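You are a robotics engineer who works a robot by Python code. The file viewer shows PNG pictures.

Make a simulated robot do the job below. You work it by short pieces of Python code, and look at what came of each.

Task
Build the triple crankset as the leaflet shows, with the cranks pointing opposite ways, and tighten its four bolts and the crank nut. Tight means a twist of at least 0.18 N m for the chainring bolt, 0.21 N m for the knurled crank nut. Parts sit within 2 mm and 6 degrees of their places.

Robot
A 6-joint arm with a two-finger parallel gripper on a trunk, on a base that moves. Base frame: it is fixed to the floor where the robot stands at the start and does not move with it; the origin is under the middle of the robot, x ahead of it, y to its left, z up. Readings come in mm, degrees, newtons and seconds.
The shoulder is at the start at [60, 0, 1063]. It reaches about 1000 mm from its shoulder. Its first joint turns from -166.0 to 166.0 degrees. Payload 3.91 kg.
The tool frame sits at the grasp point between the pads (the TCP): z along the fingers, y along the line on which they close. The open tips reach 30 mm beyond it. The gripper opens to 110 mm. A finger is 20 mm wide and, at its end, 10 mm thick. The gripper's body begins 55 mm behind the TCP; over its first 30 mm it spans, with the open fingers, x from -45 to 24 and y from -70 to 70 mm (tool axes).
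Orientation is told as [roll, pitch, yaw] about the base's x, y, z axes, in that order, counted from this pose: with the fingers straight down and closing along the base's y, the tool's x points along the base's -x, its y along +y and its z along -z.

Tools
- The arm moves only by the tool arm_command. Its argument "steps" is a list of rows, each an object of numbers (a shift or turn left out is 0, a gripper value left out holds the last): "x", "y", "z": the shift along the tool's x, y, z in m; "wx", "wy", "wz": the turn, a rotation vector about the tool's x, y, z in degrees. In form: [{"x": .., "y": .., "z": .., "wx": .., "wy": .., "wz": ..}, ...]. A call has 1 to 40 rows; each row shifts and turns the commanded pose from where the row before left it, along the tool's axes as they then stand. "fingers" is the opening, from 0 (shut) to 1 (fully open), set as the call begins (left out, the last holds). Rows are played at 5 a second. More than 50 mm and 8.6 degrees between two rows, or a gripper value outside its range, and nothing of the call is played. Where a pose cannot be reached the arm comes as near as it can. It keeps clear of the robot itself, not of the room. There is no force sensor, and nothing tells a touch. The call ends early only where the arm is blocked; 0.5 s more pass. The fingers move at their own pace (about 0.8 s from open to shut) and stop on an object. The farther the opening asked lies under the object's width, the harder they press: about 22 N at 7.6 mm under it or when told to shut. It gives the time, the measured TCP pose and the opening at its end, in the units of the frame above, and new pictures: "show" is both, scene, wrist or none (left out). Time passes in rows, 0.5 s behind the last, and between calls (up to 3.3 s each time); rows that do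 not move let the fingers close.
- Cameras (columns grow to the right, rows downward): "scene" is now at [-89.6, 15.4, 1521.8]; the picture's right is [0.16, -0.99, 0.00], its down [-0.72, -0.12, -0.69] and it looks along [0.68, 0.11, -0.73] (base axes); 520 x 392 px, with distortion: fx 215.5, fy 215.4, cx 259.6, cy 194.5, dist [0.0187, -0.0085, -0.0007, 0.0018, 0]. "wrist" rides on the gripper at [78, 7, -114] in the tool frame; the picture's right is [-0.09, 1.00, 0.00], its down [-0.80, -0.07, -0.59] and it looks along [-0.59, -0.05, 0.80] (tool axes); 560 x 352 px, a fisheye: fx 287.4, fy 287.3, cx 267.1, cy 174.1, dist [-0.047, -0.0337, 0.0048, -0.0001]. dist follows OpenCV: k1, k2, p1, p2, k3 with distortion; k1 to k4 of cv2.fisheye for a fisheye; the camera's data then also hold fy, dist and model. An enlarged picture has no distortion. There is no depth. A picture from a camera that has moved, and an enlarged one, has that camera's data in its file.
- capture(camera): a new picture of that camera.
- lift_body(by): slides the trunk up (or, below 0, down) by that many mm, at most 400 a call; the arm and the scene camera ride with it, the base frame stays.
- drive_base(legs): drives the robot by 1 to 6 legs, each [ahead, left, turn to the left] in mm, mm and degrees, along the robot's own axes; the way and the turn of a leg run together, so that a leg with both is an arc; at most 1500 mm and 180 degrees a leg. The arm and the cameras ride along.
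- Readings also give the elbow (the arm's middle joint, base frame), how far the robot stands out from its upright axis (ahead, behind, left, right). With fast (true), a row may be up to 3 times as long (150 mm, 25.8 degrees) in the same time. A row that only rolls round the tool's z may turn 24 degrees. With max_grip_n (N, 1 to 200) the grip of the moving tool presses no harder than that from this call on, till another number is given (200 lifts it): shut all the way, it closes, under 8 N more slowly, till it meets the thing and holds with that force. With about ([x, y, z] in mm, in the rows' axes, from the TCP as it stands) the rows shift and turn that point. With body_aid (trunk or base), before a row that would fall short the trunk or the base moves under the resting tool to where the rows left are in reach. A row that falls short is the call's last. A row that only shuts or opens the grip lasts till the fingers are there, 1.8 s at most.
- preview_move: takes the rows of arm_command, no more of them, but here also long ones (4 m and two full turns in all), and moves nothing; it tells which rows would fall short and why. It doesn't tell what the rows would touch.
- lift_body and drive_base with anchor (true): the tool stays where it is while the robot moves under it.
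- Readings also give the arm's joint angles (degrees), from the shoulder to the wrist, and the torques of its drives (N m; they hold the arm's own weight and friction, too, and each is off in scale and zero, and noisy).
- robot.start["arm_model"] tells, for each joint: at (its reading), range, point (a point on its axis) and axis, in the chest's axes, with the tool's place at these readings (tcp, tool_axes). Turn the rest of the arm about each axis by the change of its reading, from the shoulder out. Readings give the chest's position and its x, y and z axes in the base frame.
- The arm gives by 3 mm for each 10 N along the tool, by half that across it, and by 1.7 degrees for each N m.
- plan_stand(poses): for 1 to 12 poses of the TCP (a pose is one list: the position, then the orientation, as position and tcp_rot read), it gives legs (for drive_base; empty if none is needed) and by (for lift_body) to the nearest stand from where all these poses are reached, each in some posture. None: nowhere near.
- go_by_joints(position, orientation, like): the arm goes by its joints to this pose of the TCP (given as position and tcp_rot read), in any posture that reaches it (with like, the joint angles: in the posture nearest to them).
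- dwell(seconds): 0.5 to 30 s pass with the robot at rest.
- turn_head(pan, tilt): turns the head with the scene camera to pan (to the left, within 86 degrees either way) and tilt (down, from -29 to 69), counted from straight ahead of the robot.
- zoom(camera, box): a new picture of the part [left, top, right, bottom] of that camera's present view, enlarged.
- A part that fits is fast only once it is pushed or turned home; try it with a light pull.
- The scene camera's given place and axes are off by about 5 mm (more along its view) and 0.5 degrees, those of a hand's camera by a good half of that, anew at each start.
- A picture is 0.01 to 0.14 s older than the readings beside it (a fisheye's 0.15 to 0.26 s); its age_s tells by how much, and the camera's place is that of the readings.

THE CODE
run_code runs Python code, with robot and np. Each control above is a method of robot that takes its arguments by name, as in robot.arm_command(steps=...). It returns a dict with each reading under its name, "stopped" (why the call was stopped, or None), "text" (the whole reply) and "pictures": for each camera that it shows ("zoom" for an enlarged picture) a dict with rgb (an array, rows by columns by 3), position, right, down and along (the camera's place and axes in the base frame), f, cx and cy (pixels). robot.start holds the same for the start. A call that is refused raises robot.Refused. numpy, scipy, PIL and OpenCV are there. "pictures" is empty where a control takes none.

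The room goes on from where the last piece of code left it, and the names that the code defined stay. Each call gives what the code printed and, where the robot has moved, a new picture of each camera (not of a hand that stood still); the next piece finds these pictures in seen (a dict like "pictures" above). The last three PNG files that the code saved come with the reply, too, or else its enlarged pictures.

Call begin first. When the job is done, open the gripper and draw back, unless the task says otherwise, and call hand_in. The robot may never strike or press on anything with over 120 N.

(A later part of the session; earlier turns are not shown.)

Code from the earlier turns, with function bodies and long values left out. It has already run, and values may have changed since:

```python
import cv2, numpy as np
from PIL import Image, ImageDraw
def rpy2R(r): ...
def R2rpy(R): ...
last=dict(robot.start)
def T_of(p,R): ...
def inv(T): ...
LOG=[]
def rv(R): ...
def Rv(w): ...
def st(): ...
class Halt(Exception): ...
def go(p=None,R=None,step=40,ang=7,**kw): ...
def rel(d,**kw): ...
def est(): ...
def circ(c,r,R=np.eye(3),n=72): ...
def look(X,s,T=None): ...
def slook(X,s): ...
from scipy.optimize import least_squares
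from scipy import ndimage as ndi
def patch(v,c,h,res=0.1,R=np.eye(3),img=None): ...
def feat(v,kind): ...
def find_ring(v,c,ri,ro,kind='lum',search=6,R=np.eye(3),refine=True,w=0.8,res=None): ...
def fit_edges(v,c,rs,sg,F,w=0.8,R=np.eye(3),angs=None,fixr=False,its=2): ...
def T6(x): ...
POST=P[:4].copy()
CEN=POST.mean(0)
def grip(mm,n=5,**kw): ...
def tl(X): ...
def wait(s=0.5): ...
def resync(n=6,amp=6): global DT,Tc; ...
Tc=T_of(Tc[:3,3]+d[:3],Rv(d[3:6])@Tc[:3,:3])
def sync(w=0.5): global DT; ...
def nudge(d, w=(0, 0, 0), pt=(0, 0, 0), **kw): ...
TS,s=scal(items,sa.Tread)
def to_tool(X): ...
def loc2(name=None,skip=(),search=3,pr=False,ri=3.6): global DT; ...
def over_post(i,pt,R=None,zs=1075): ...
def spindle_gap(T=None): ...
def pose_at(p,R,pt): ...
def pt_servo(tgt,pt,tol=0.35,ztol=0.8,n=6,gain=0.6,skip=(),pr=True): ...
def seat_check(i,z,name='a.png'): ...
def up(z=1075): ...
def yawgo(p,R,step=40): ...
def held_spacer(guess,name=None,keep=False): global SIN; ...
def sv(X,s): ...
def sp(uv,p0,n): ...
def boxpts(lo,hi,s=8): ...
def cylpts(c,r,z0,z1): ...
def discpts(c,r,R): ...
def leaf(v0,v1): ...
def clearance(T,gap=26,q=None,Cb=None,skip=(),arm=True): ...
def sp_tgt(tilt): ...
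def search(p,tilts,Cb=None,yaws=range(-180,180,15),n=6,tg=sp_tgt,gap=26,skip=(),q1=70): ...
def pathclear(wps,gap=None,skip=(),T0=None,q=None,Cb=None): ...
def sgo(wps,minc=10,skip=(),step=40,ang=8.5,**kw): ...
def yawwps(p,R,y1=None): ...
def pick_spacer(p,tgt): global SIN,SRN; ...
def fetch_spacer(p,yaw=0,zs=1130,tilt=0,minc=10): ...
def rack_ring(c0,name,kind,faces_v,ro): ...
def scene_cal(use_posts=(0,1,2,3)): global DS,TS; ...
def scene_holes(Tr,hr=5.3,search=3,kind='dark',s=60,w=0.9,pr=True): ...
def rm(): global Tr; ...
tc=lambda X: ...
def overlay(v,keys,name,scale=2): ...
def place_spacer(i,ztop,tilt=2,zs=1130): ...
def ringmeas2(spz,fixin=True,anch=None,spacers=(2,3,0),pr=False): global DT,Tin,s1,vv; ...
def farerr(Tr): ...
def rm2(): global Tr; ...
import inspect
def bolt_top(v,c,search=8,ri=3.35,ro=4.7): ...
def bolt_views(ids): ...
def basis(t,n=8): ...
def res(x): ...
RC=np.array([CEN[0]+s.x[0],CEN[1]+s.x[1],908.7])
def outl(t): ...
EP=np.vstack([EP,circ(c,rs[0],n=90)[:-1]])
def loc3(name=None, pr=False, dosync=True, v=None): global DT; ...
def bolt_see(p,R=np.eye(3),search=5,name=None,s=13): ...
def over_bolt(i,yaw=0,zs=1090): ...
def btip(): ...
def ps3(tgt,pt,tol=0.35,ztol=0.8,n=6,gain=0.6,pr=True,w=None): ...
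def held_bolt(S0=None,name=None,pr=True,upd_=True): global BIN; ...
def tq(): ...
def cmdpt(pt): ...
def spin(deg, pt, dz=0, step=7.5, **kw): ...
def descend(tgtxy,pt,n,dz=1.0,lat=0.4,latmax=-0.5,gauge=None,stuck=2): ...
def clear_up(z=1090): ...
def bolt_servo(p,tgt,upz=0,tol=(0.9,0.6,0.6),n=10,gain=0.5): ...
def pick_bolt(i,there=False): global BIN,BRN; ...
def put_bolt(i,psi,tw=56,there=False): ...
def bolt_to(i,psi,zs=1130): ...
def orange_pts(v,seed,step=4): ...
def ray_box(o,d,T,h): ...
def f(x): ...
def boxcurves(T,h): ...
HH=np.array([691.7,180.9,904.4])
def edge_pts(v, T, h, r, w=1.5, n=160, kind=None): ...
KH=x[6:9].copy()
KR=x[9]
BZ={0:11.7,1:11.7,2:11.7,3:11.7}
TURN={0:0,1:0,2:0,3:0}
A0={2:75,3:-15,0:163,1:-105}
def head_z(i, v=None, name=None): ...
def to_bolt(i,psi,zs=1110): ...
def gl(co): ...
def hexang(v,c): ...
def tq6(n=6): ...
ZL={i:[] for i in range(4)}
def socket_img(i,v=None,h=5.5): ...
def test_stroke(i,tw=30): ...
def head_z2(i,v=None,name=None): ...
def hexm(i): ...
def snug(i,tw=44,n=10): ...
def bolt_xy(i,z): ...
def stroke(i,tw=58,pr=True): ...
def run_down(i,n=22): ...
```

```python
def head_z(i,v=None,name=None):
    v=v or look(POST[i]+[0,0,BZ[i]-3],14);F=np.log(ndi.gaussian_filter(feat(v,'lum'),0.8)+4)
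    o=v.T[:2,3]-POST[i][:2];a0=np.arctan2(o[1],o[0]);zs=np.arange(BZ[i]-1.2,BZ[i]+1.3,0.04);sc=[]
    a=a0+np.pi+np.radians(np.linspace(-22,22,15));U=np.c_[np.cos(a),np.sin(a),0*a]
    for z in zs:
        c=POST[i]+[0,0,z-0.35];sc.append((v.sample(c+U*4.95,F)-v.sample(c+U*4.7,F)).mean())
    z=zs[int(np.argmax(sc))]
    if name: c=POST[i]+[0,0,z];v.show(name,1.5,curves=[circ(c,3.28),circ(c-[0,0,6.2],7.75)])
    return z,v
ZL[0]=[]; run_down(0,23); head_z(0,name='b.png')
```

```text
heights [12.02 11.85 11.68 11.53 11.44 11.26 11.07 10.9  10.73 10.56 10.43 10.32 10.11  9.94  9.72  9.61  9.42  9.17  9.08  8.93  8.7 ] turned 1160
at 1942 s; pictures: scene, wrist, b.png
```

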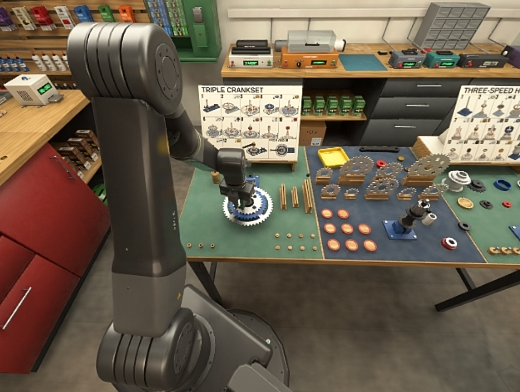

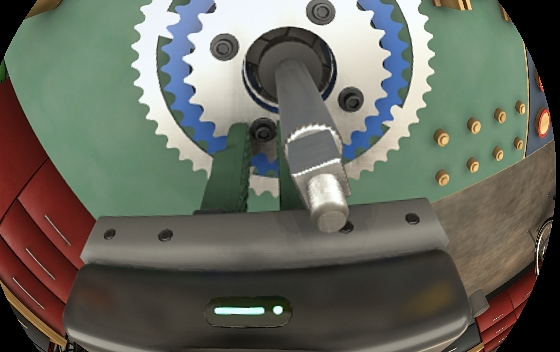

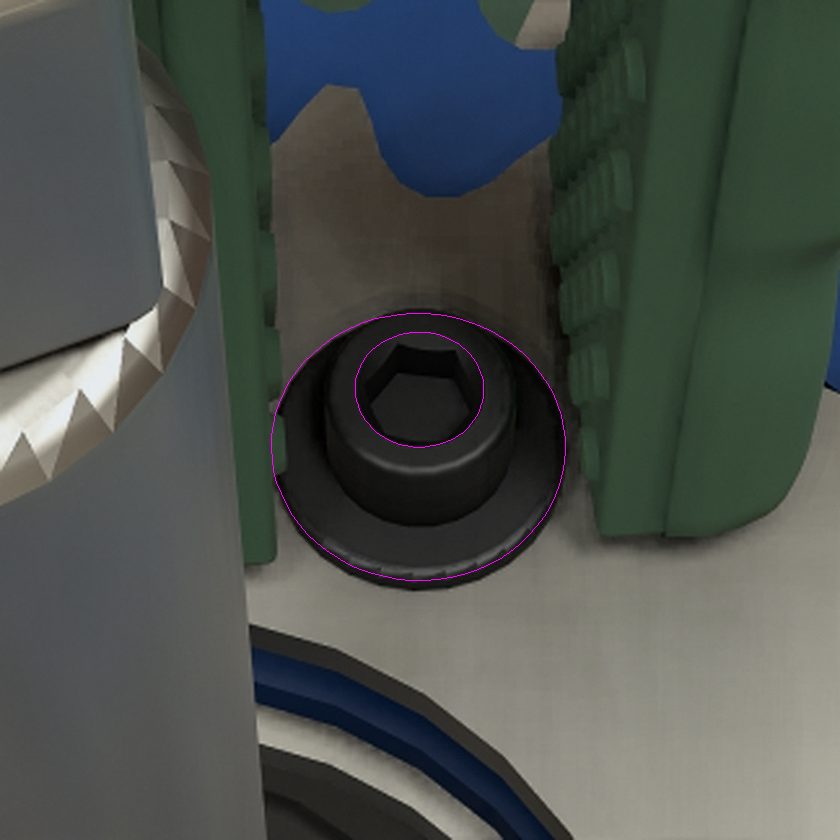

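```python
snug(0,n=9); loc3(pr=True); print(TURN)
rel([0,0,30],step=10); clear_up(1100)
def sockets(name='t.png',ids=range(4)):
    ims=[];out={}
    for i in ids:
        v=look(POST[i]+[0,0,6],12)
        if v is None: continue
        out[i]=hexang(v,POST[i]+[0,0,8.6]);c=POST[i]+[0,0,8.0];P_,g=patch(v,c,5.5,0.04,img=feat(v,'lum'))
        a=np.log(ndi.gaussian_filter(P_.astype(np.float32),1.5)+3);m=np.hypot(*np.meshgrid(g,g))<4.2;lo,hi=np.percentile(a[m],[1,99])
        im=Image.fromarray((np.clip((a-lo)/(hi-lo),0,1)*255).astype(np.uint8)[::-1,::-1]).convert('RGB');d=ImageDraw.Draw(im);n=len(g)/2
        for k in range(6):
            t=np.radians(out[i][0]+60*k);d.line([(n-np.sin(t)*3.2/0.04,n-np.cos(t)*3.2/0.04),(n-np.sin(t)*4.2/0.04,n-np.cos(t)*4.2/0.04)],fill=(255,0,0))
        d.text((2,2),'%d %.1f'%(i,out[i][0]),fill=(255,0,0));ims.append(np.array(im))
    Image.fromarray(np.hstack(ims)).save(name);return out
sgo(yawwps([490,25,1075],[0,0,0])); grip(60,3); loc3(pr=True,name='a.png'); print(sockets())
for i in range(4): print(i,bolt_xy(i,8.6))
```

```text
hex 60 -> 16 turned 44 z 8.63 J6 -0.08
hex 16 -> 55 turned 20 z 8.67 J6 -0.06
hex 56 -> 20 turned 36 z 8.61 J6 -0.02
hex 20 -> 4 turned 16 z 8.63 J6 -0.01
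hex 4 -> 3 turned 1 z 8.66 J6 -0.02
loc3 n 296 e 0.024 shift [-0.62 -0.46  1.19] [-0.05 -0.06  0.05]
{0: np.float64(1277.3833773855886), 1: np.float64(1271.1785963115124), 2: np.float64(1233.3937633808223), 3: np.float64(1325.719805919131)}
path clear (32, 'spindle', array([ 493.,   31., 1080.])) joint margin 16 ik 0
loc3 n 342 e 0.026 shift [-0.12  0.66  1.05] [-0.05  0.01  0.12]
{0: (np.float64(0.9515176130292743), np.float64(0.16623478106559392)), 1: (np.float64(58.80483990826928), np.float64(0.15688128510738458)), 2: (np.float64(47.1539155989214), np.float64(0.14743710819988984)), 3: (np.float64(16.94765565708916), np.float64(0.12219168111402927))}
0 (array([0.02, 0.05, 0.  ]), {'rms': 0.014, 'n': 54})
1 (array([0.11, 0.06, 0.  ]), {'rms': 0.016, 'n': 54})
2 (array([-0.02,  0.12,  0.  ]), {'rms': 0.022, 'n': 54})
3 (array([0.01, 0.14, 0.  ]), {'rms': 0.025, 'n': 54})
at 1988 s; pictures: scene, wrist, a.png, t.png
```

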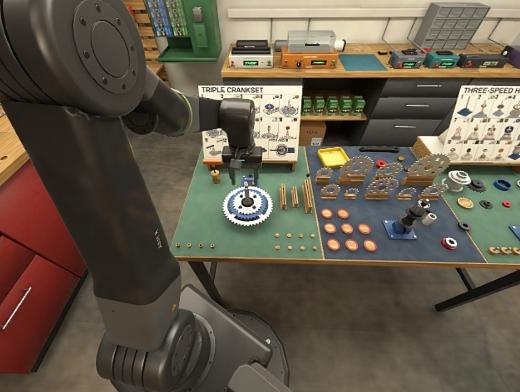

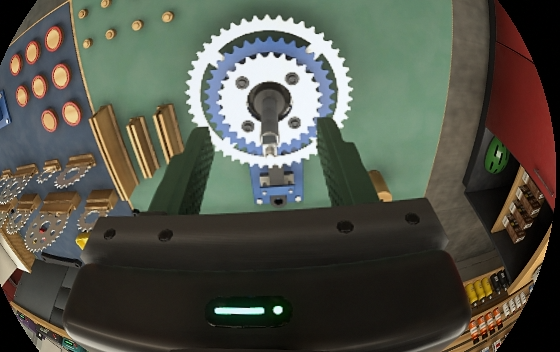

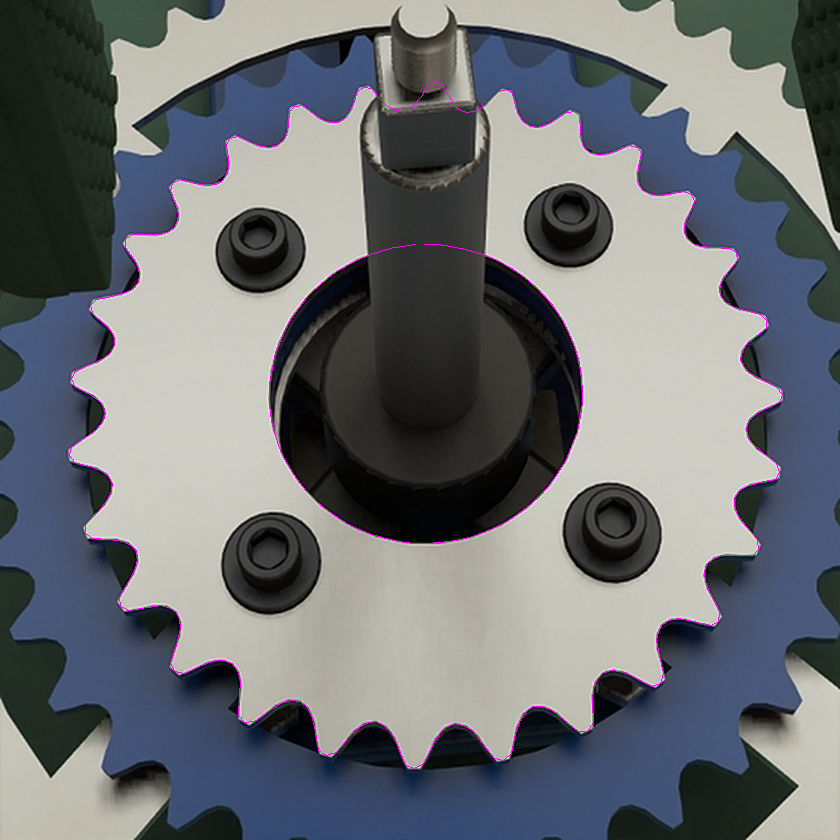

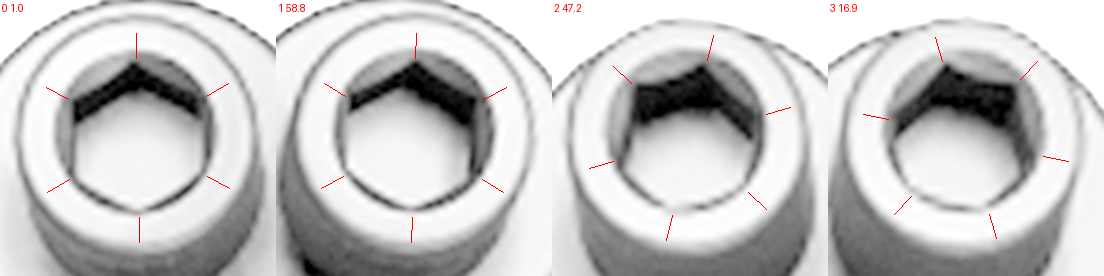

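```python
src=inspect.getsource(loc3).replace('908.7','RC[2]'); exec(src)
RC[2]=907.9; EP[:,2]=907.9
for p in POST: pass
DZ=-0.8   # the small ring's face and the bolt heads lie this much lower now
HEAD={i:POST[i]+[0.03,0.09,8.6+DZ] for i in range(4)}; HEX={0:1.5,1:59,2:48,3:17.5}
def fit_handle(v,T0,free=(0,1,2,5),ws=(2.5,1.0),prior=(2,2,0.7,1,1,2)):
    T=T0.copy();idx=list(free);y=np.zeros(6)
    for w in ws:
        P_=edge_pts(v,T,KH,KR,w=w);d=v.ray(P_)
        def mk(z):
            y[idx]=z;return T_of(T0[:3,3]+y[:3],Rv(y[3:])@T0[:3,:3])
        s=least_squares(lambda z:np.r_[(ray_box(v.T[:3,3],d,mk(z),KH-KR)-KR)/0.15,z/np.array(prior)[idx]],y[idx].copy(),loss='cauchy',f_scale=1.5);T=mk(s.x)
    return T,len(P_),float(np.median(abs(s.fun))*0.15)
KT=T_of([692.0,180.8,966.4],Rv([0,0,0.2]))
grip(100,2)
sgo([([490,25,1110],None),([692,180.8,1090],[0,0,0.2]),([692,180.8,1025],None)],skip=('key',)); sync()
v=look(KT[:3,3],55); T,n,e=fit_handle(v,KT,ws=(4,2,1)); print(T[:3,3],R2rpy(T[:3,:3]@rpy2R([0,0,0])),n,e,to_tool(T[:3,3])); v.show('a.png',1.5,curves=boxcurves(T,KH)); st()
```

```text
path clear (54, 'spindle', array([ 557.,   77., 1103.])) joint margin 38 ik 0
[691.54 180.61 966.3 ] [0.   0.   0.25] 146 0.07880395843119681 [-6.59  2.41 70.59]
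t1993 cmd [ 692.   180.8 1025. ] [0.  0.  0.2] | meas-cmd [-6.98 -2.45 12.4 ] [-0.   0.2 -0.2] gap 100.1 J [50.7, 52.4, 0.0, 57.6, 0.0, 70.1, 7.9]
at 1993 s; pictures: scene, wrist, a.png
```

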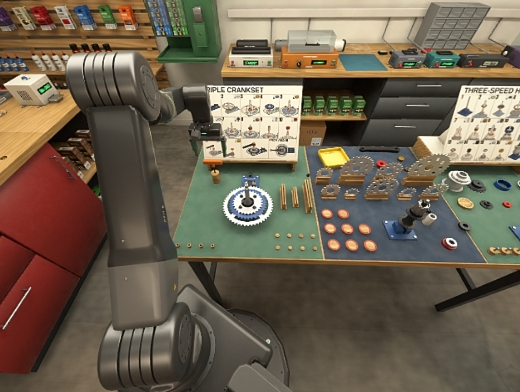

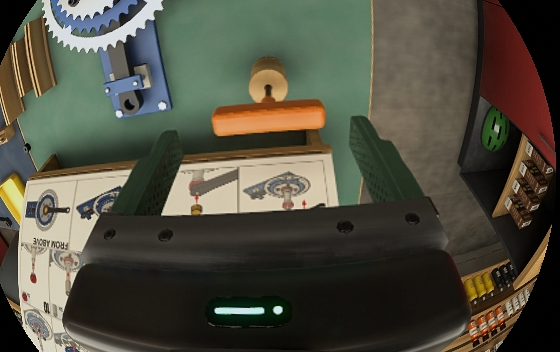

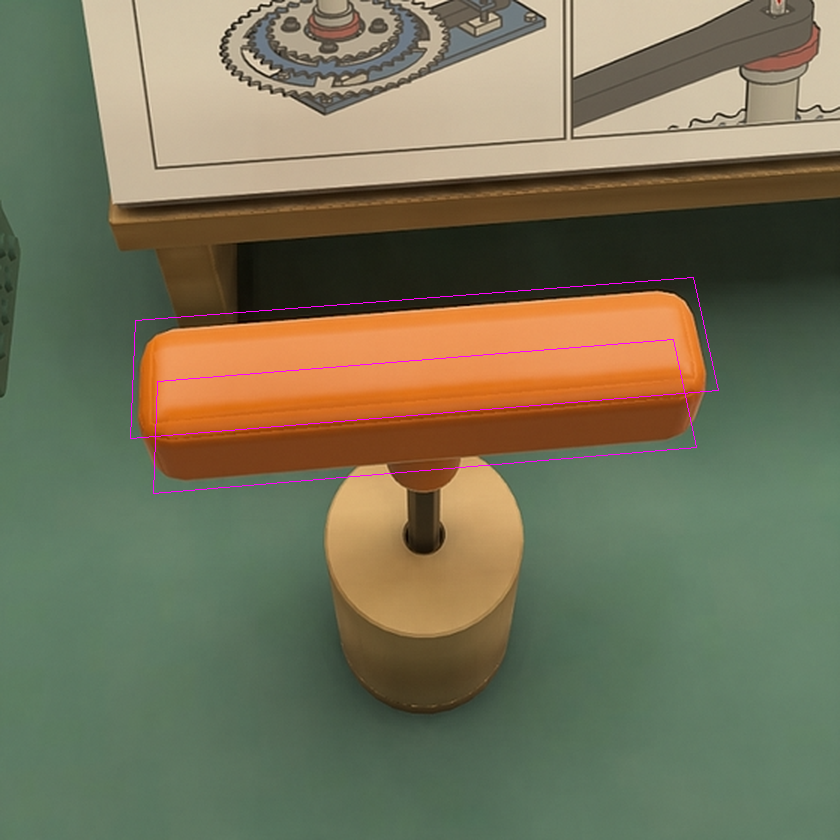

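```python
wait(2); st(); print(last['text'])
s1=slook([720,180,1150],200); s1.show('a.png',2)
for l in LOG[-3:]: print(l[0][:3,3],l[1][:3,3]-l[0][:3,3],l[3])
```

```text
t1995 cmd [ 692.   180.8 1025. ] [0.  0.  0.2] | meas-cmd [-7.06 -2.39 12.4 ] [-0.   0.2 -0.2] gap 100.1 J [50.7, 52.4, 0.0, 57.6, 0.0, 70.1, 7.9]
clock: 1994.9
position: [469.0, 530.1, 1037.4]
tcp_rot: [0.0, 0.2, 33.9]
finger_gap: 100.1
joint angles: [50.7, 52.4, 0.0, 57.6, 0.0, 70.1, 7.9]
joint torques: [-0.46, -24.98, 0.38, -8.85, -0.64, -0.05, -0.11]
elbow: [186.1, 363.3, 1414.5]
trunk travel left (down, up): [-527.0, 13.0]
robot x, y, heading: [-44.9, 98.5, 92.8]
stands out: [515.0, 280.0, 280.0, 582.0]
chest position: [-41.4, 99.0, 1112.3]
chest axes: [[-0.0434, 0.9991, -0.0009], [-0.9991, -0.0434, 0.0019], [0.0018, 0.001, 1.0]]
head pan, tilt: [-57.3, 49.5]
[ 490.   25. 1075.] [-3.32  0.01 13.2 ] [-0.52, -16.04, 0.34, -8.03, -0.57, -0.02, -0.11]
[ 490.   25. 1075.] [-3.63 -0.27 13.  ] [-0.54, -15.98, 0.35, -8.08, -0.56, -0.02, -0.1]
[ 692.   180.8 1025. ] [-6.98 -2.45 12.4 ] [-0.36, -25.02, 0.36, -8.55, -0.6, 0.0, -0.13]
at 1995 s; pictures: scene, wrist, a.png
```

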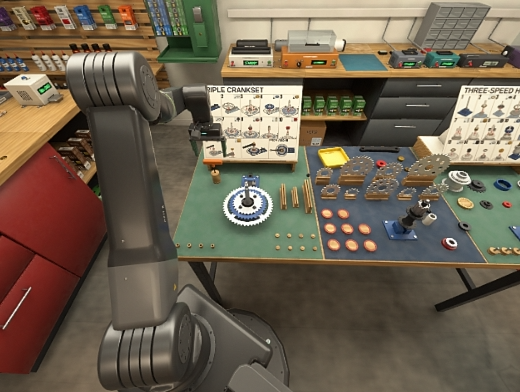

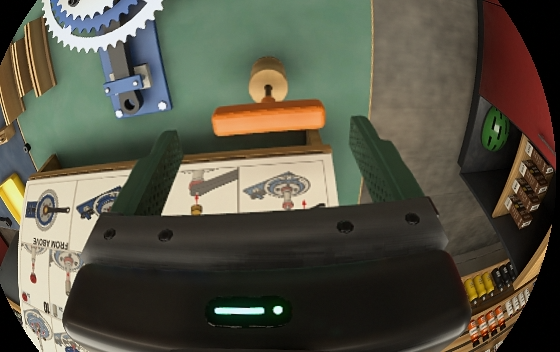

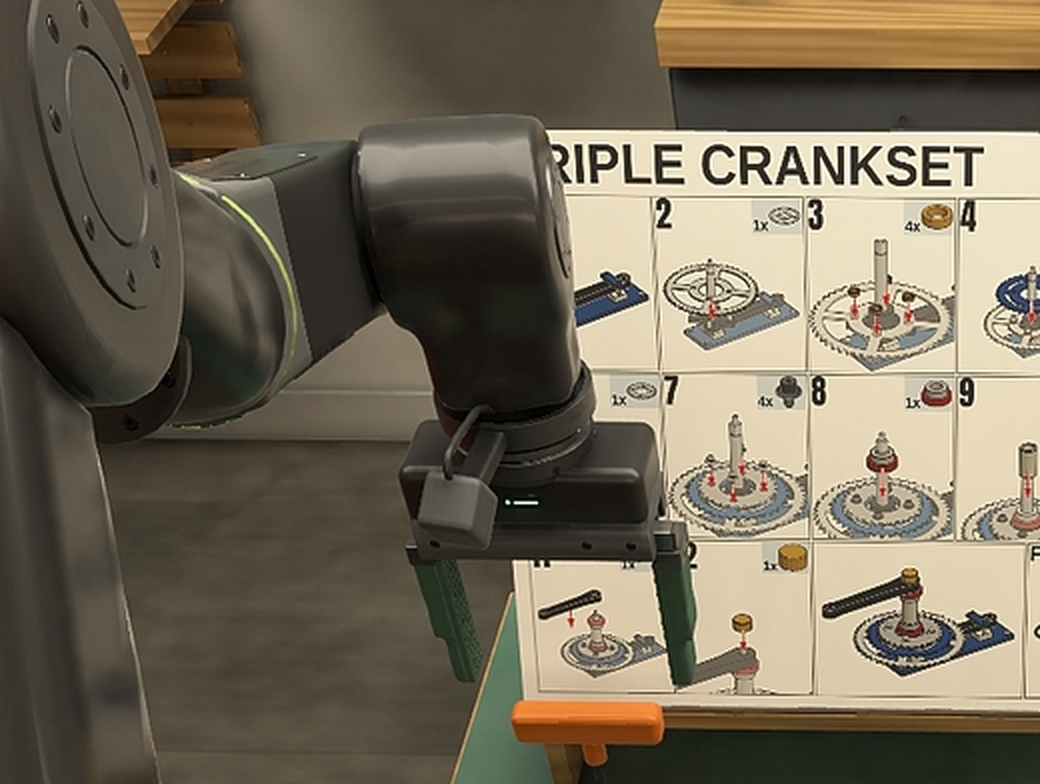

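```python
for l in LOG[-900::40]: print(l[0][:3,3],l[1][:3,3]-l[0][:3,3],rv(l[1][:3,:3]@l[0][:3,:3].T))
```

```text
[ 417.13 -577.46 1219.65] [ 1.83 -0.33  1.75] [-0.12 -0.04 -0.08]
[ 563.63 -457.91  910.45] [-0.39  0.52  0.65] [ 0.09  0.11 -0.1 ]
[501.3   50.02 941.25] [-0.75  0.49  0.25] [ 0.   0.  -0.3]
[498.16  -4.15 940.04] [-2.23  1.14 -0.34] [-0.   0.  -0.1]
[350. 266. 925.] [0.36 2.05 1.5 ] [-0.   0.  -0.1]
[558.82  52.14 943.26] [-0.59  2.61  1.04] [ 0.06  0.13 -0.3 ]
[557.93  -3.66 949.67] [0.31 0.69 0.13] [ 0. -0. -0.]
[498.34  51.43 940.95] [-0.71  1.88  2.75] [-0.13  0.25 -0.31]
[497.9   -3.63 941.96] [-0.39  2.08  1.74] [ 0.28  0.12 -0.09]
[559.66  51.21 941.21] [-2.3   0.28  1.99] [-0.12  0.07 -0.2 ]
[559.5   52.11 940.12] [-2.35  2.65  3.88] [-0.06  0.19  0.  ]
[558.65  54.52 936.18] [-3.13  1.94  4.82] [-0.17  0.15 -0.2 ]
[500.13  -2.66 940.2 ] [-2.21  0.11  5.1 ] [ 0.01  0.32 -0.3 ]
[502.66  -5.32 936.64] [-2.48 -0.31  6.26] [-0.02  0.32 -0.19]
[504.8   -4.45 934.41] [-5.   -0.32  8.89] [-0.1   0.03 -0.2 ]
[504.48  -5.24 934.27] [-4.76  0.53  6.73] [-0.43  0.32  0.01]
[563.16  -2.93 936.98] [-4.77 -0.36  7.12] [-0.39  0.1  -0.09]
[563.84  -3.33 934.42] [-6.07  0.21  8.28] [ 0.15  0.17 -0.1 ]
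[561.15  -5.67 931.84] [-7.73  1.98 10.06] [ 0.04  0.22 -0.09]
[500.51  53.5  965.82] [-4.24 -0.95  9.68] [0.06 0.19 0.1 ]
[505.84  55.75 931.42] [-6.82  1.08 10.88] [-0.42  0.41 -0.22]
[505.83  55.06 928.96] [-5.86  0.66 13.24] [ 0.09  0.44 -0.01]
[502.28  54.29 927.  ] [-5.1  -0.92 14.5 ] [-0.1   0.35 -0.21]
at 1995 s; pictures: none, as the robot has not moved
```

```python
resync()
KG=np.array([0,0,21.0])
def key_servo(upz,tol=(0.6,0.7,0.8),n=8,gain=0.5):
    global KT
    for i in range(n+1):
        sync();v=look(KT[:3,3],52);T,m,e=fit_handle(v,KT,ws=(3,1))
        if m<70: raise Halt('handle not seen')
        d=T[:3,3]+[0,0,upz]-tl(KG);dt=Tc[:3,:3].T@d;dy=R2rpy(T[:3,:3])[2]-R2rpy(est()[:3,:3])[2];print('  handle',T[:3,3],m,'err',dt,'yaw %.2f'%dy,rv(est()[:3,:3]@rpy2R([0,0,0]).T))
        if (np.abs(dt)<tol).all() or i==n: v.show('a.png',1.5,curves=boxcurves(T,KH));return dt
        nudge(d*(gain if np.linalg.norm(d)<2.5 else 0.9),step=8)
go(R=[0,0,0.25]); key_servo(25,tol=(1.5,1.5,2),n=3); key_servo(0)
s1=slook(KT[:3,3],70); s1.show('b.png',1.5)
```

```text
resync [-4.97 -2.56 13.24 -0.04  0.23 -0.03] sd [0.57 0.72 0.88 0.12 0.1  0.1 ]
  handle [691.49 180.86 966.26] 144 err [-4.5   1.61 25.8 ] yaw -180.02 [-0.06  0.18  0.21]
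  handle [691.81 180.03 966.85] 147 err [ 0.76 -0.11  4.02] yaw -180.01 [-0.08  0.12  0.2 ]
  handle [691.94 180.42 966.28] 148 err [-0.11 -0.26 -0.81] yaw -180.00 [-0.11  0.21  0.19]
  handle [691.97 180.42 966.28] 148 err [-0.12 -0.25 24.24] yaw -179.98 [-0.11  0.16  0.19]
  handle [692.49 180.87 966.63] 153 err [-0.99  0.88  3.67] yaw -180.03 [-0.05  0.19  0.2 ]
  handle [692.14 181.17 966.02] 152 err [ 1.44 -0.45 -0.14] yaw -180.01 [-0.1   0.12  0.2 ]
  handle [691.39 180.55 965.67] 153 err [-0.2  -0.59 -0.21] yaw -180.01 [-0.06  0.18  0.18]
at 2009 s; pictures: scene, wrist, a.png, b.png
```

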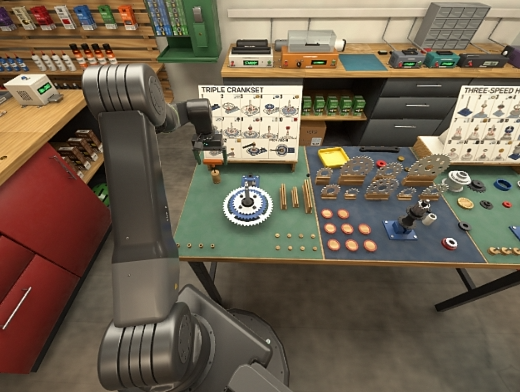

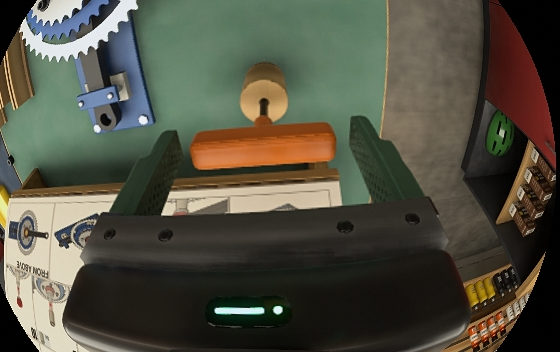

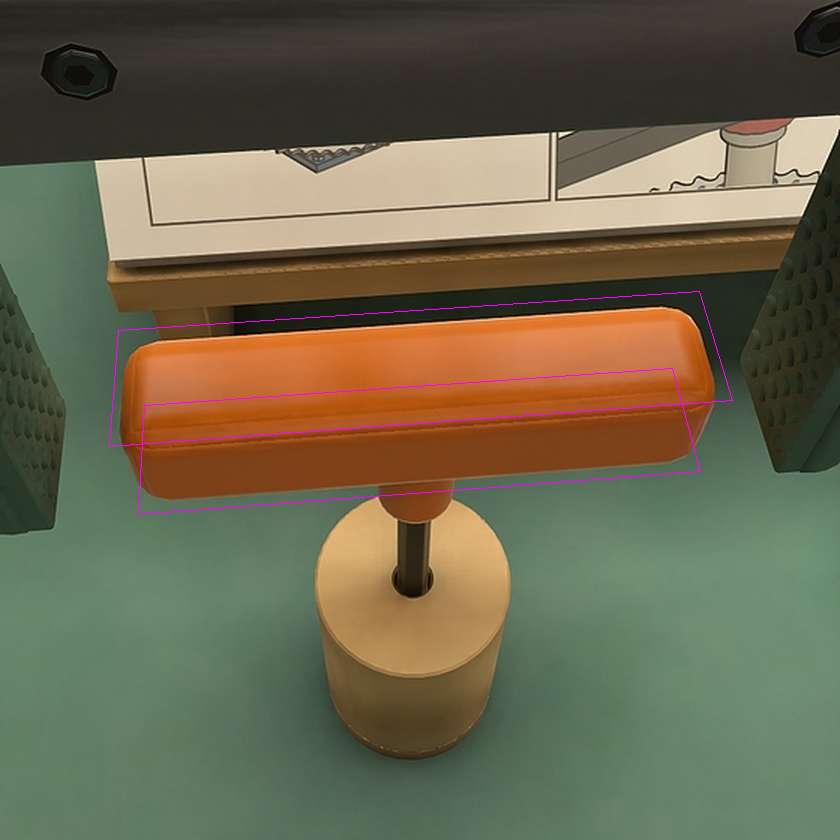

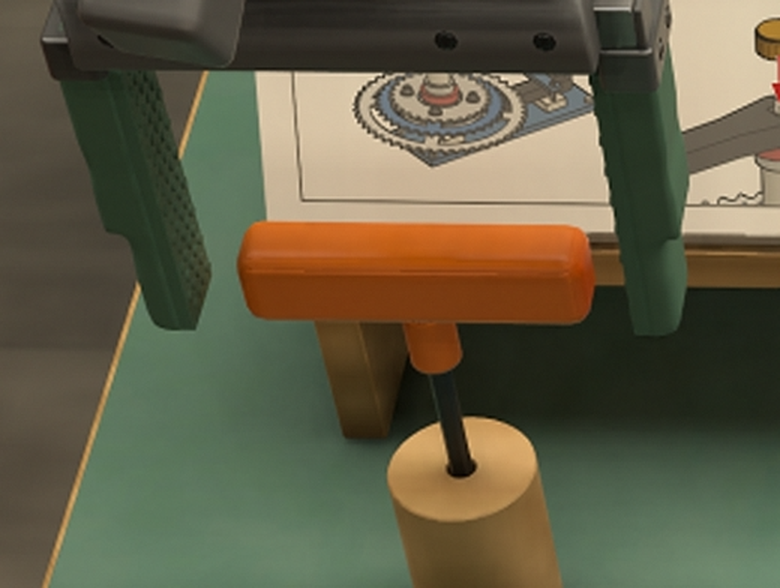

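```python
def holder(c=None,name=None):
    c=HH if c is None else c;v=look(c,26);F=ndi.gaussian_filter(feat(v,'RG'),0.8)
    c1,inf=find_ring(v,c,0,17.7,'RG',search=4,refine=False)
    c2,rs,inf=fit_edges(v,c1,[17.7],[0],ndi.gaussian_filter(feat(v,'R'),0.7),0.9,its=3)
    if name: v.show(name,1.5,curves=[circ(c2,rs[0]),circ(c2,3.5)])
    return c2,rs,inf
print(holder())
grip(0,6); wait(); sync(); st(); TK0=est().copy()
v=look(tl(KG),52); T,m,e=fit_handle(v,KT,free=(0,1,2,3,5),ws=(2,1)); KIN=inv(est())@T; print(KIN.round(3),m,e)
p0=tl([0,0,85]).copy()
for k in range(6):
    d=p0-tl([0,0,85]); nudge([d[0]*0.5,d[1]*0.5,10],step=5); sync(); print(tl([0,0,85])-p0,tq())
rel([0,0,25],step=10); sync()
v=look(tl([0,0,75]),70); v.show('a.png',2)
s1=slook(tl([0,0,75]),70); s1.T=TS; s1.show('b.png',2)
```

```text
(array([690.99, 180.72, 904.4 ]), [np.float64(17.85330323195565)], {'rms': 0.015, 'n': 77})
t2011 cmd [690.56 179.73 986.25] [0.   0.   0.25] | meas-cmd [0.68 1.79 0.05] [-0.1  -0.1  -0.15] gap 79.2 J [50.5, 56.5, 0.0, 58.5, -0.2, 64.9, 8.0]
[[-1.    0.01 -0.    0.31]
 [ 0.01  1.   -0.01 -0.23]
 [ 0.   -0.01 -1.   20.73]
 [ 0.    0.    0.    1.  ]] 153 0.07056300488940437
[0.92 0.36 9.25] [ -0.27 -26.53   0.37  -8.8   -0.8   -0.25  -0.09]
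[ 0.1   0.97 18.94] [ -0.55 -25.56   0.35  -8.81  -0.63  -0.07  -0.11]
[-0.16 -1.2  28.38] [  0.52 -25.73   0.43  -8.26  -1.04   0.35  -0.12]
[ 0.17 -0.43 38.64] [ -0.21 -24.97   0.31  -8.42  -0.81   0.28  -0.08]
[-1.76 -1.73 50.27] [ -0.6  -25.63   0.37  -9.02  -0.66  -0.06  -0.1 ]
[ 0.5   1.65 59.72] [ -0.49 -25.3    0.32  -9.15  -0.69  -0.04  -0.09]
at 2021 s; pictures: scene, wrist, a.png, b.png
```

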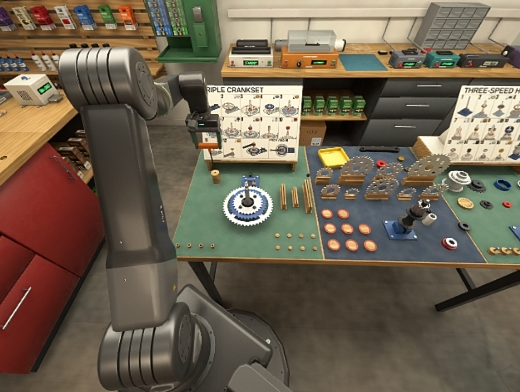

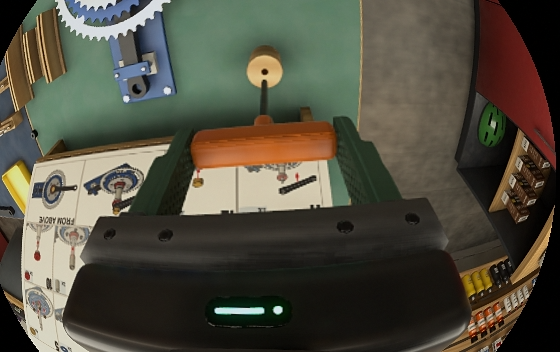

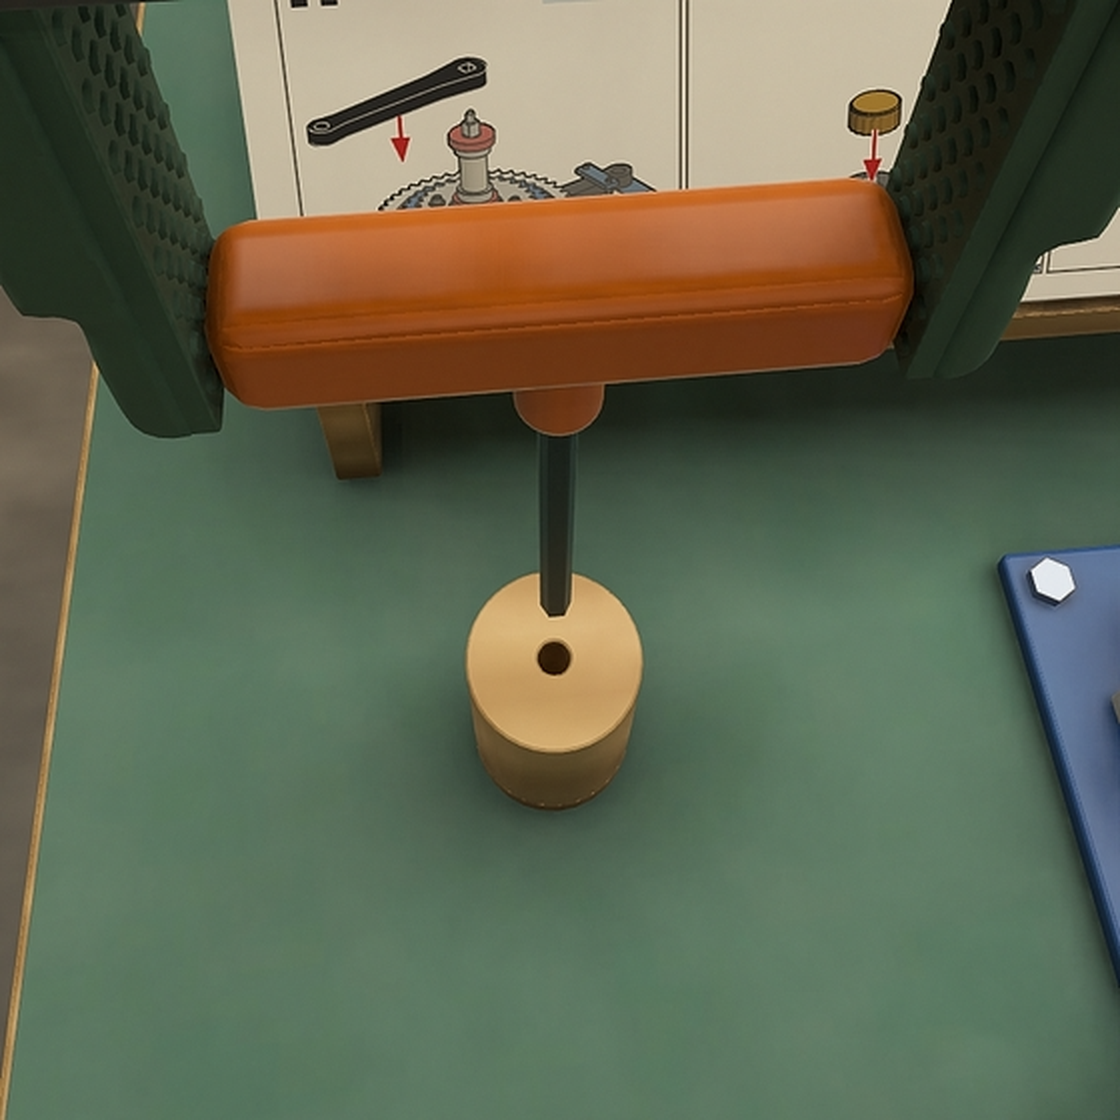

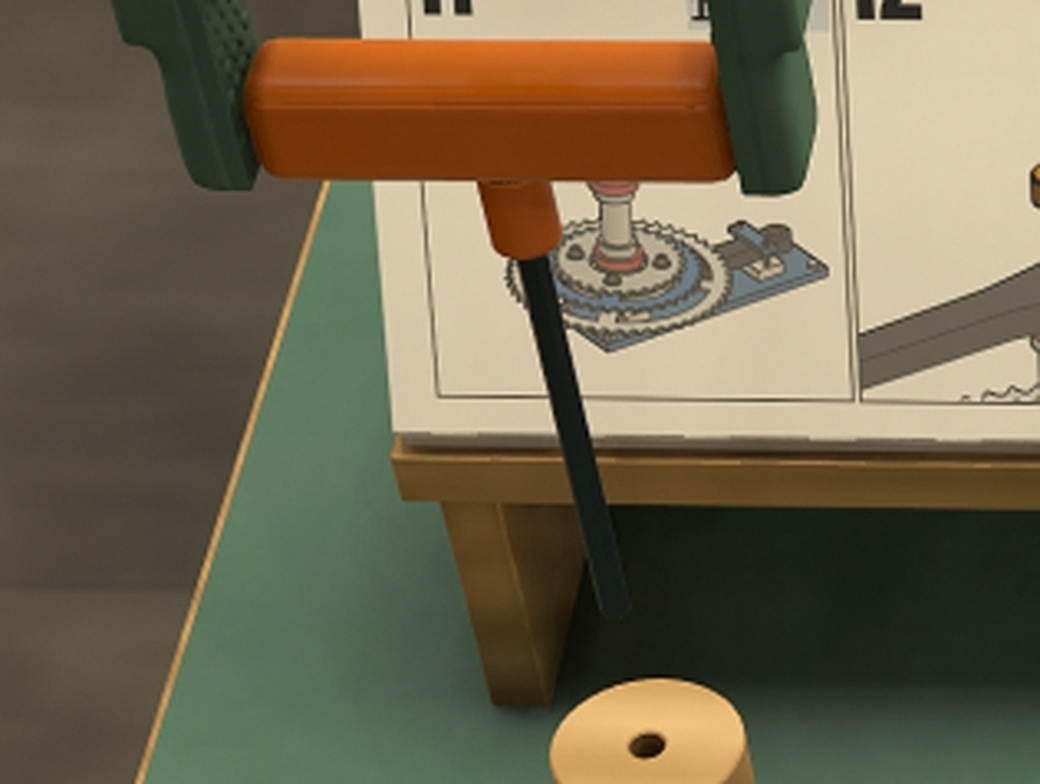

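```python
sgo([([692,180,1140],None),([470,170,1160],[0,0,0])],skip=('key',)); sync()
wk=look(tl([0,0,130]),9); wk.show('a.png',1.5,curves=[circ(tl([0,0,130.7]),2.89)])
sA=slook(tl([0,0,75]),62); sA.T=TS; sA.E=est().copy(); sA.show('b.png',2,pts=[tl([0,0,130.7])],curves=boxcurves(est()@KIN,KH))
go(R=[0,0,-62]); sync()
sB=slook(tl([0,0,75]),62); sB.T=TS; sB.E=est().copy(); sB.show('c.png',2,pts=[tl([0,0,130.7])],curves=boxcurves(est()@KIN,KH))
```

```text
path clear (120, 'leafL', array([ 691.,  180., 1094.])) joint margin 32 ik 0
at 2027 s; pictures: scene, wrist, a.png, b.png, c.png
```

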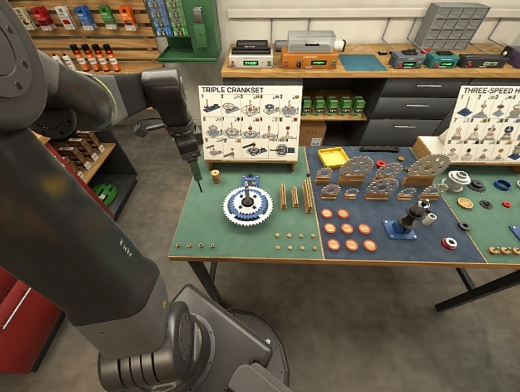

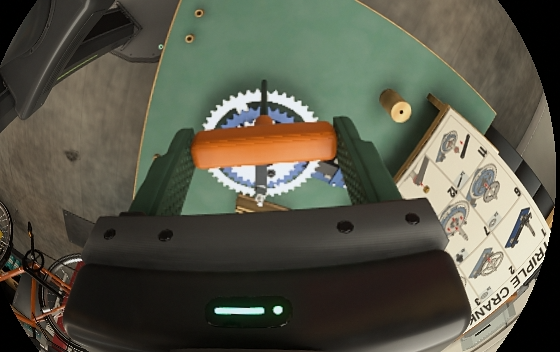

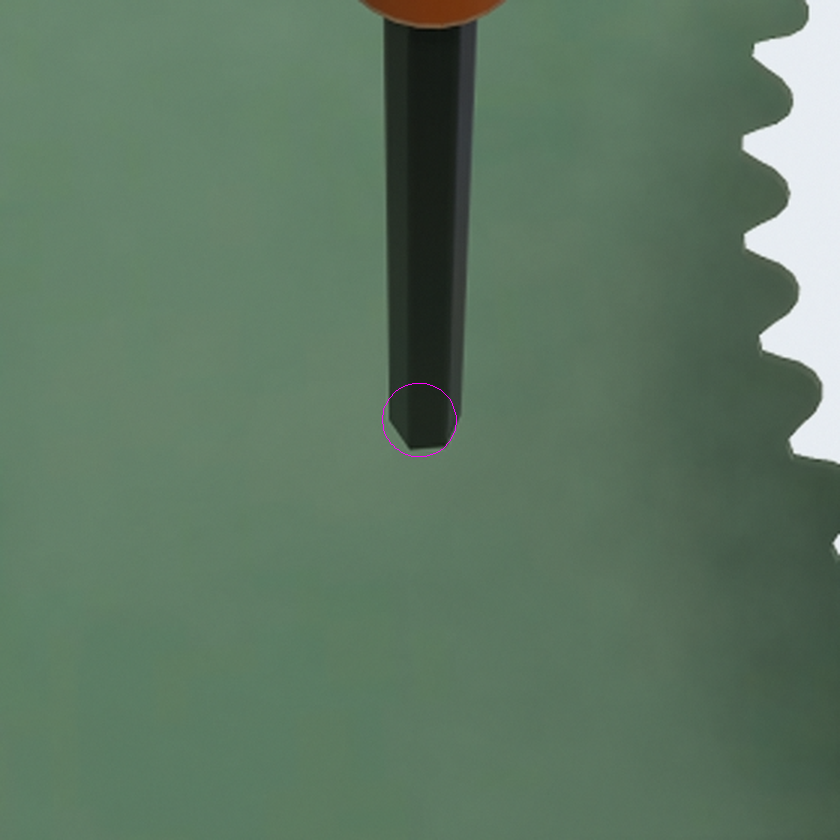

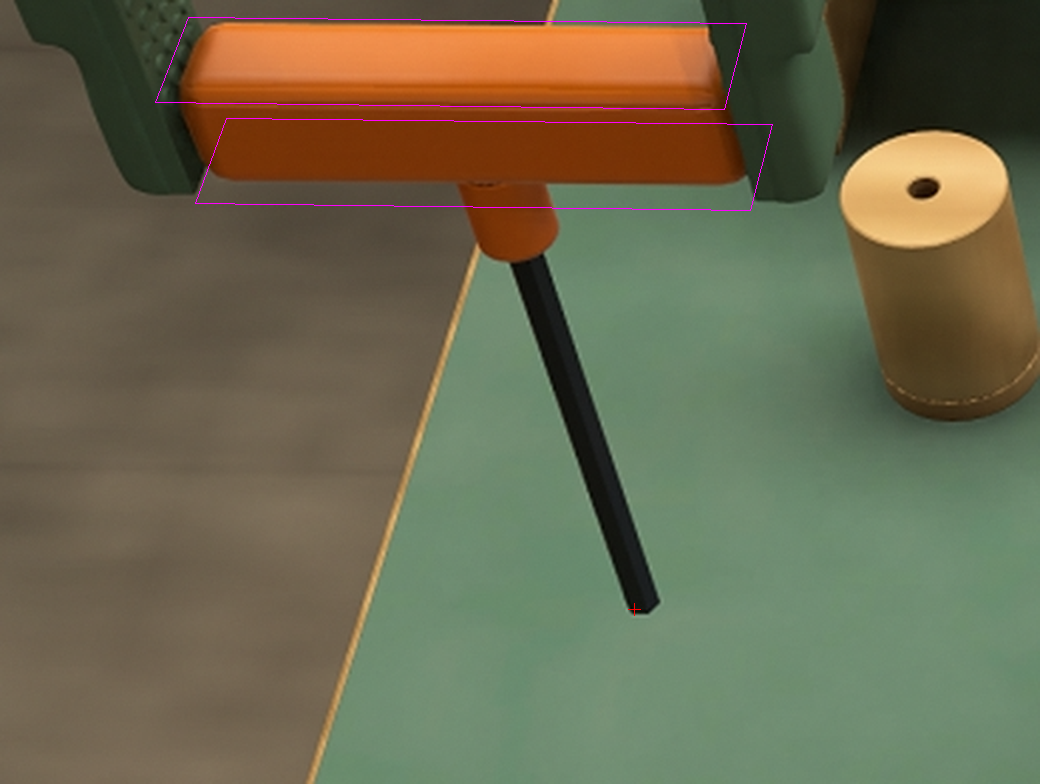

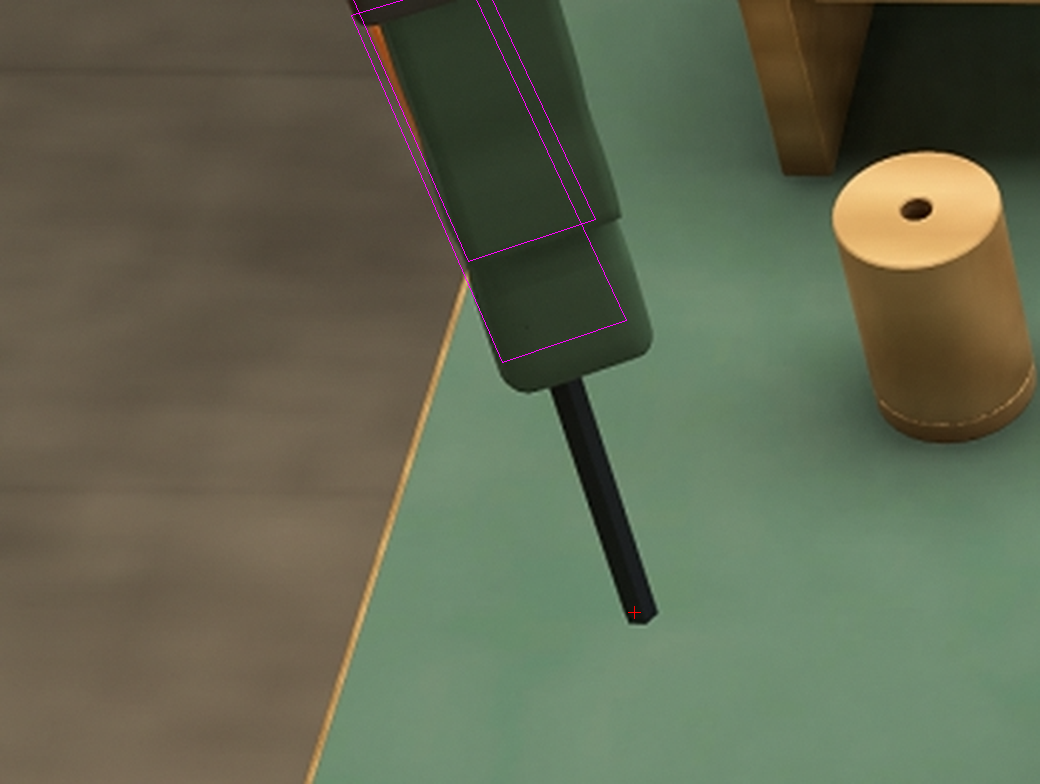

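```python
KTIP=np.array([-0.2,-0.35,130.7]); KANG=0.0
def key_tip(name=None,upd_=True,pr=True):
    global KTIP,KANG
    E=est();v=look(tl(KTIP),8);F=np.log(ndi.gaussian_filter(feat(v,'lum'),0.8)+8);x=np.array([KTIP[0],KTIP[1],KANG,2.8])
    def geom(x):
        P_=[];N_=[]
        for a in (-60,0,60):
            t=np.radians(a+x[2]);n=np.array([np.cos(t),np.sin(t),0]);tg=np.array([-n[1],n[0],0])
            for s_ in np.linspace(-0.3,0.3,7): P_.append(np.array([x[0],x[1],KTIP[2]])+n*x[3]*0.866+tg*s_*x[3]);N_.append(n)
        return np.array(P_),np.array(N_)
    for w in (1.2,0.5,0.4):
        P_,N_=geom(x);tt=np.linspace(-w,w,41);S=v.sample(tl(P_[:,None,:]+N_[:,None,:]*tt[None,:,None]),F)
        D=ndi.gaussian_filter1d(S,1.5,axis=1,order=1,mode='nearest');k=D.argmax(1);Q=P_+N_*tt[k][:,None];con=(S[:,-4:].mean(1)-S[:,:4].mean(1))
        def f_(y):
            P2,N2=geom(y);return np.r_[((Q-P2)*N2).sum(1)/0.05,(y[3]-2.8)/0.03,y[2]/3]
        s=least_squares(f_,x,loss='cauchy');x=s.x
    ok=np.median(con)>0.25 and np.median(abs(s.fun[:-2]))<1.2
    if pr: print('key tip',x,'contrast %.2f'%np.median(con),'res %.2f'%np.median(abs(s.fun[:-2])),ok)
    if ok and upd_: KTIP=np.array([x[0],x[1],KTIP[2]]);KANG=x[2]
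    if name: v.show(name,1.5,pts=tl(geom(x)[0][3::7]))
    return ok
def key_gap(T=None):
    T=est() if T is None else T;Ti=inv(T);m=1e9
    for z in np.arange(910,1019.8,1.0):
        r=8.5 if z<=1008 else 4;q=(Ti@np.array([CEN[0],CEN[1],z,1]))[:3]
        for lo,hi in (([-10,-55,-56],[10,55,31]),([-6,-6,31],[6,6,131]),([-45,-57,-112],[24,57,-56])):
            d=np.maximum(np.maximum(np.array(lo)-q,q-np.array(hi)),0);h=np.hypot(d[0],d[1])-r
            m=min(m,np.hypot(max(h,0),d[2]) if h>0 or d[2]>0 else h)
    return m
ZK=1175
def key_over(i,psi):
    R=rpy2R([0,0,psi]);q=HEAD[i]-R@KTIP
    if Tc[2,3]<ZK-2: go([Tc[0,3],Tc[1,3],ZK],step=20)
    sgo(yawwps([q[0],q[1],ZK],R),skip=('key',));sync();e_=Tc[:3,3]-est()[:3,3]
    go([q[0]+e_[0]*0.6,q[1]+e_[1]*0.6,q[2]+55],step=25)
    ps3(HEAD[i]+[0,0,50],KTIP,tol=1.5,ztol=4,n=2,pr=False);loc3(pr=True,name='b.png');key_tip('a.png')
    print('gap at the end',key_gap(pose_at(HEAD[i]-[0,0,4.5],est()[:3,:3],KTIP)),'tilt',rv(est()[:3,:3]@R.T))
key_tip('a.png'); key_over(2,-102); st()
```

```text
key tip [-0.23 -0.47 -0.69  2.8 ] contrast 0.49 res 0.29 True
path clear (127, 'spindle', array([ 555.,   53., 1175.])) joint margin 38 ik 0
loc3 n 277 e 0.030 shift [-0.41  1.13  0.24] [ 0.05 -0.1   0.11]
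key tip [-0.31 -0.39 -2.78  2.78] contrast 0.10 res 0.70 False
gap at the end 13.64847377635223 tilt [ 0.1  -0.31  0.28]
t2034 cmd [ 552.31   53.72 1096.12] [   0.    0. -102.] | meas-cmd [ 1.75 -0.86 -0.52] [ 0.06 -0.22  0.2 ] gap 79.2 J [62.9, 34.3, 0.0, 80.1, 0.1, 65.4, 97.5]
at 2034 s; pictures: scene, wrist, b.png, a.png
```

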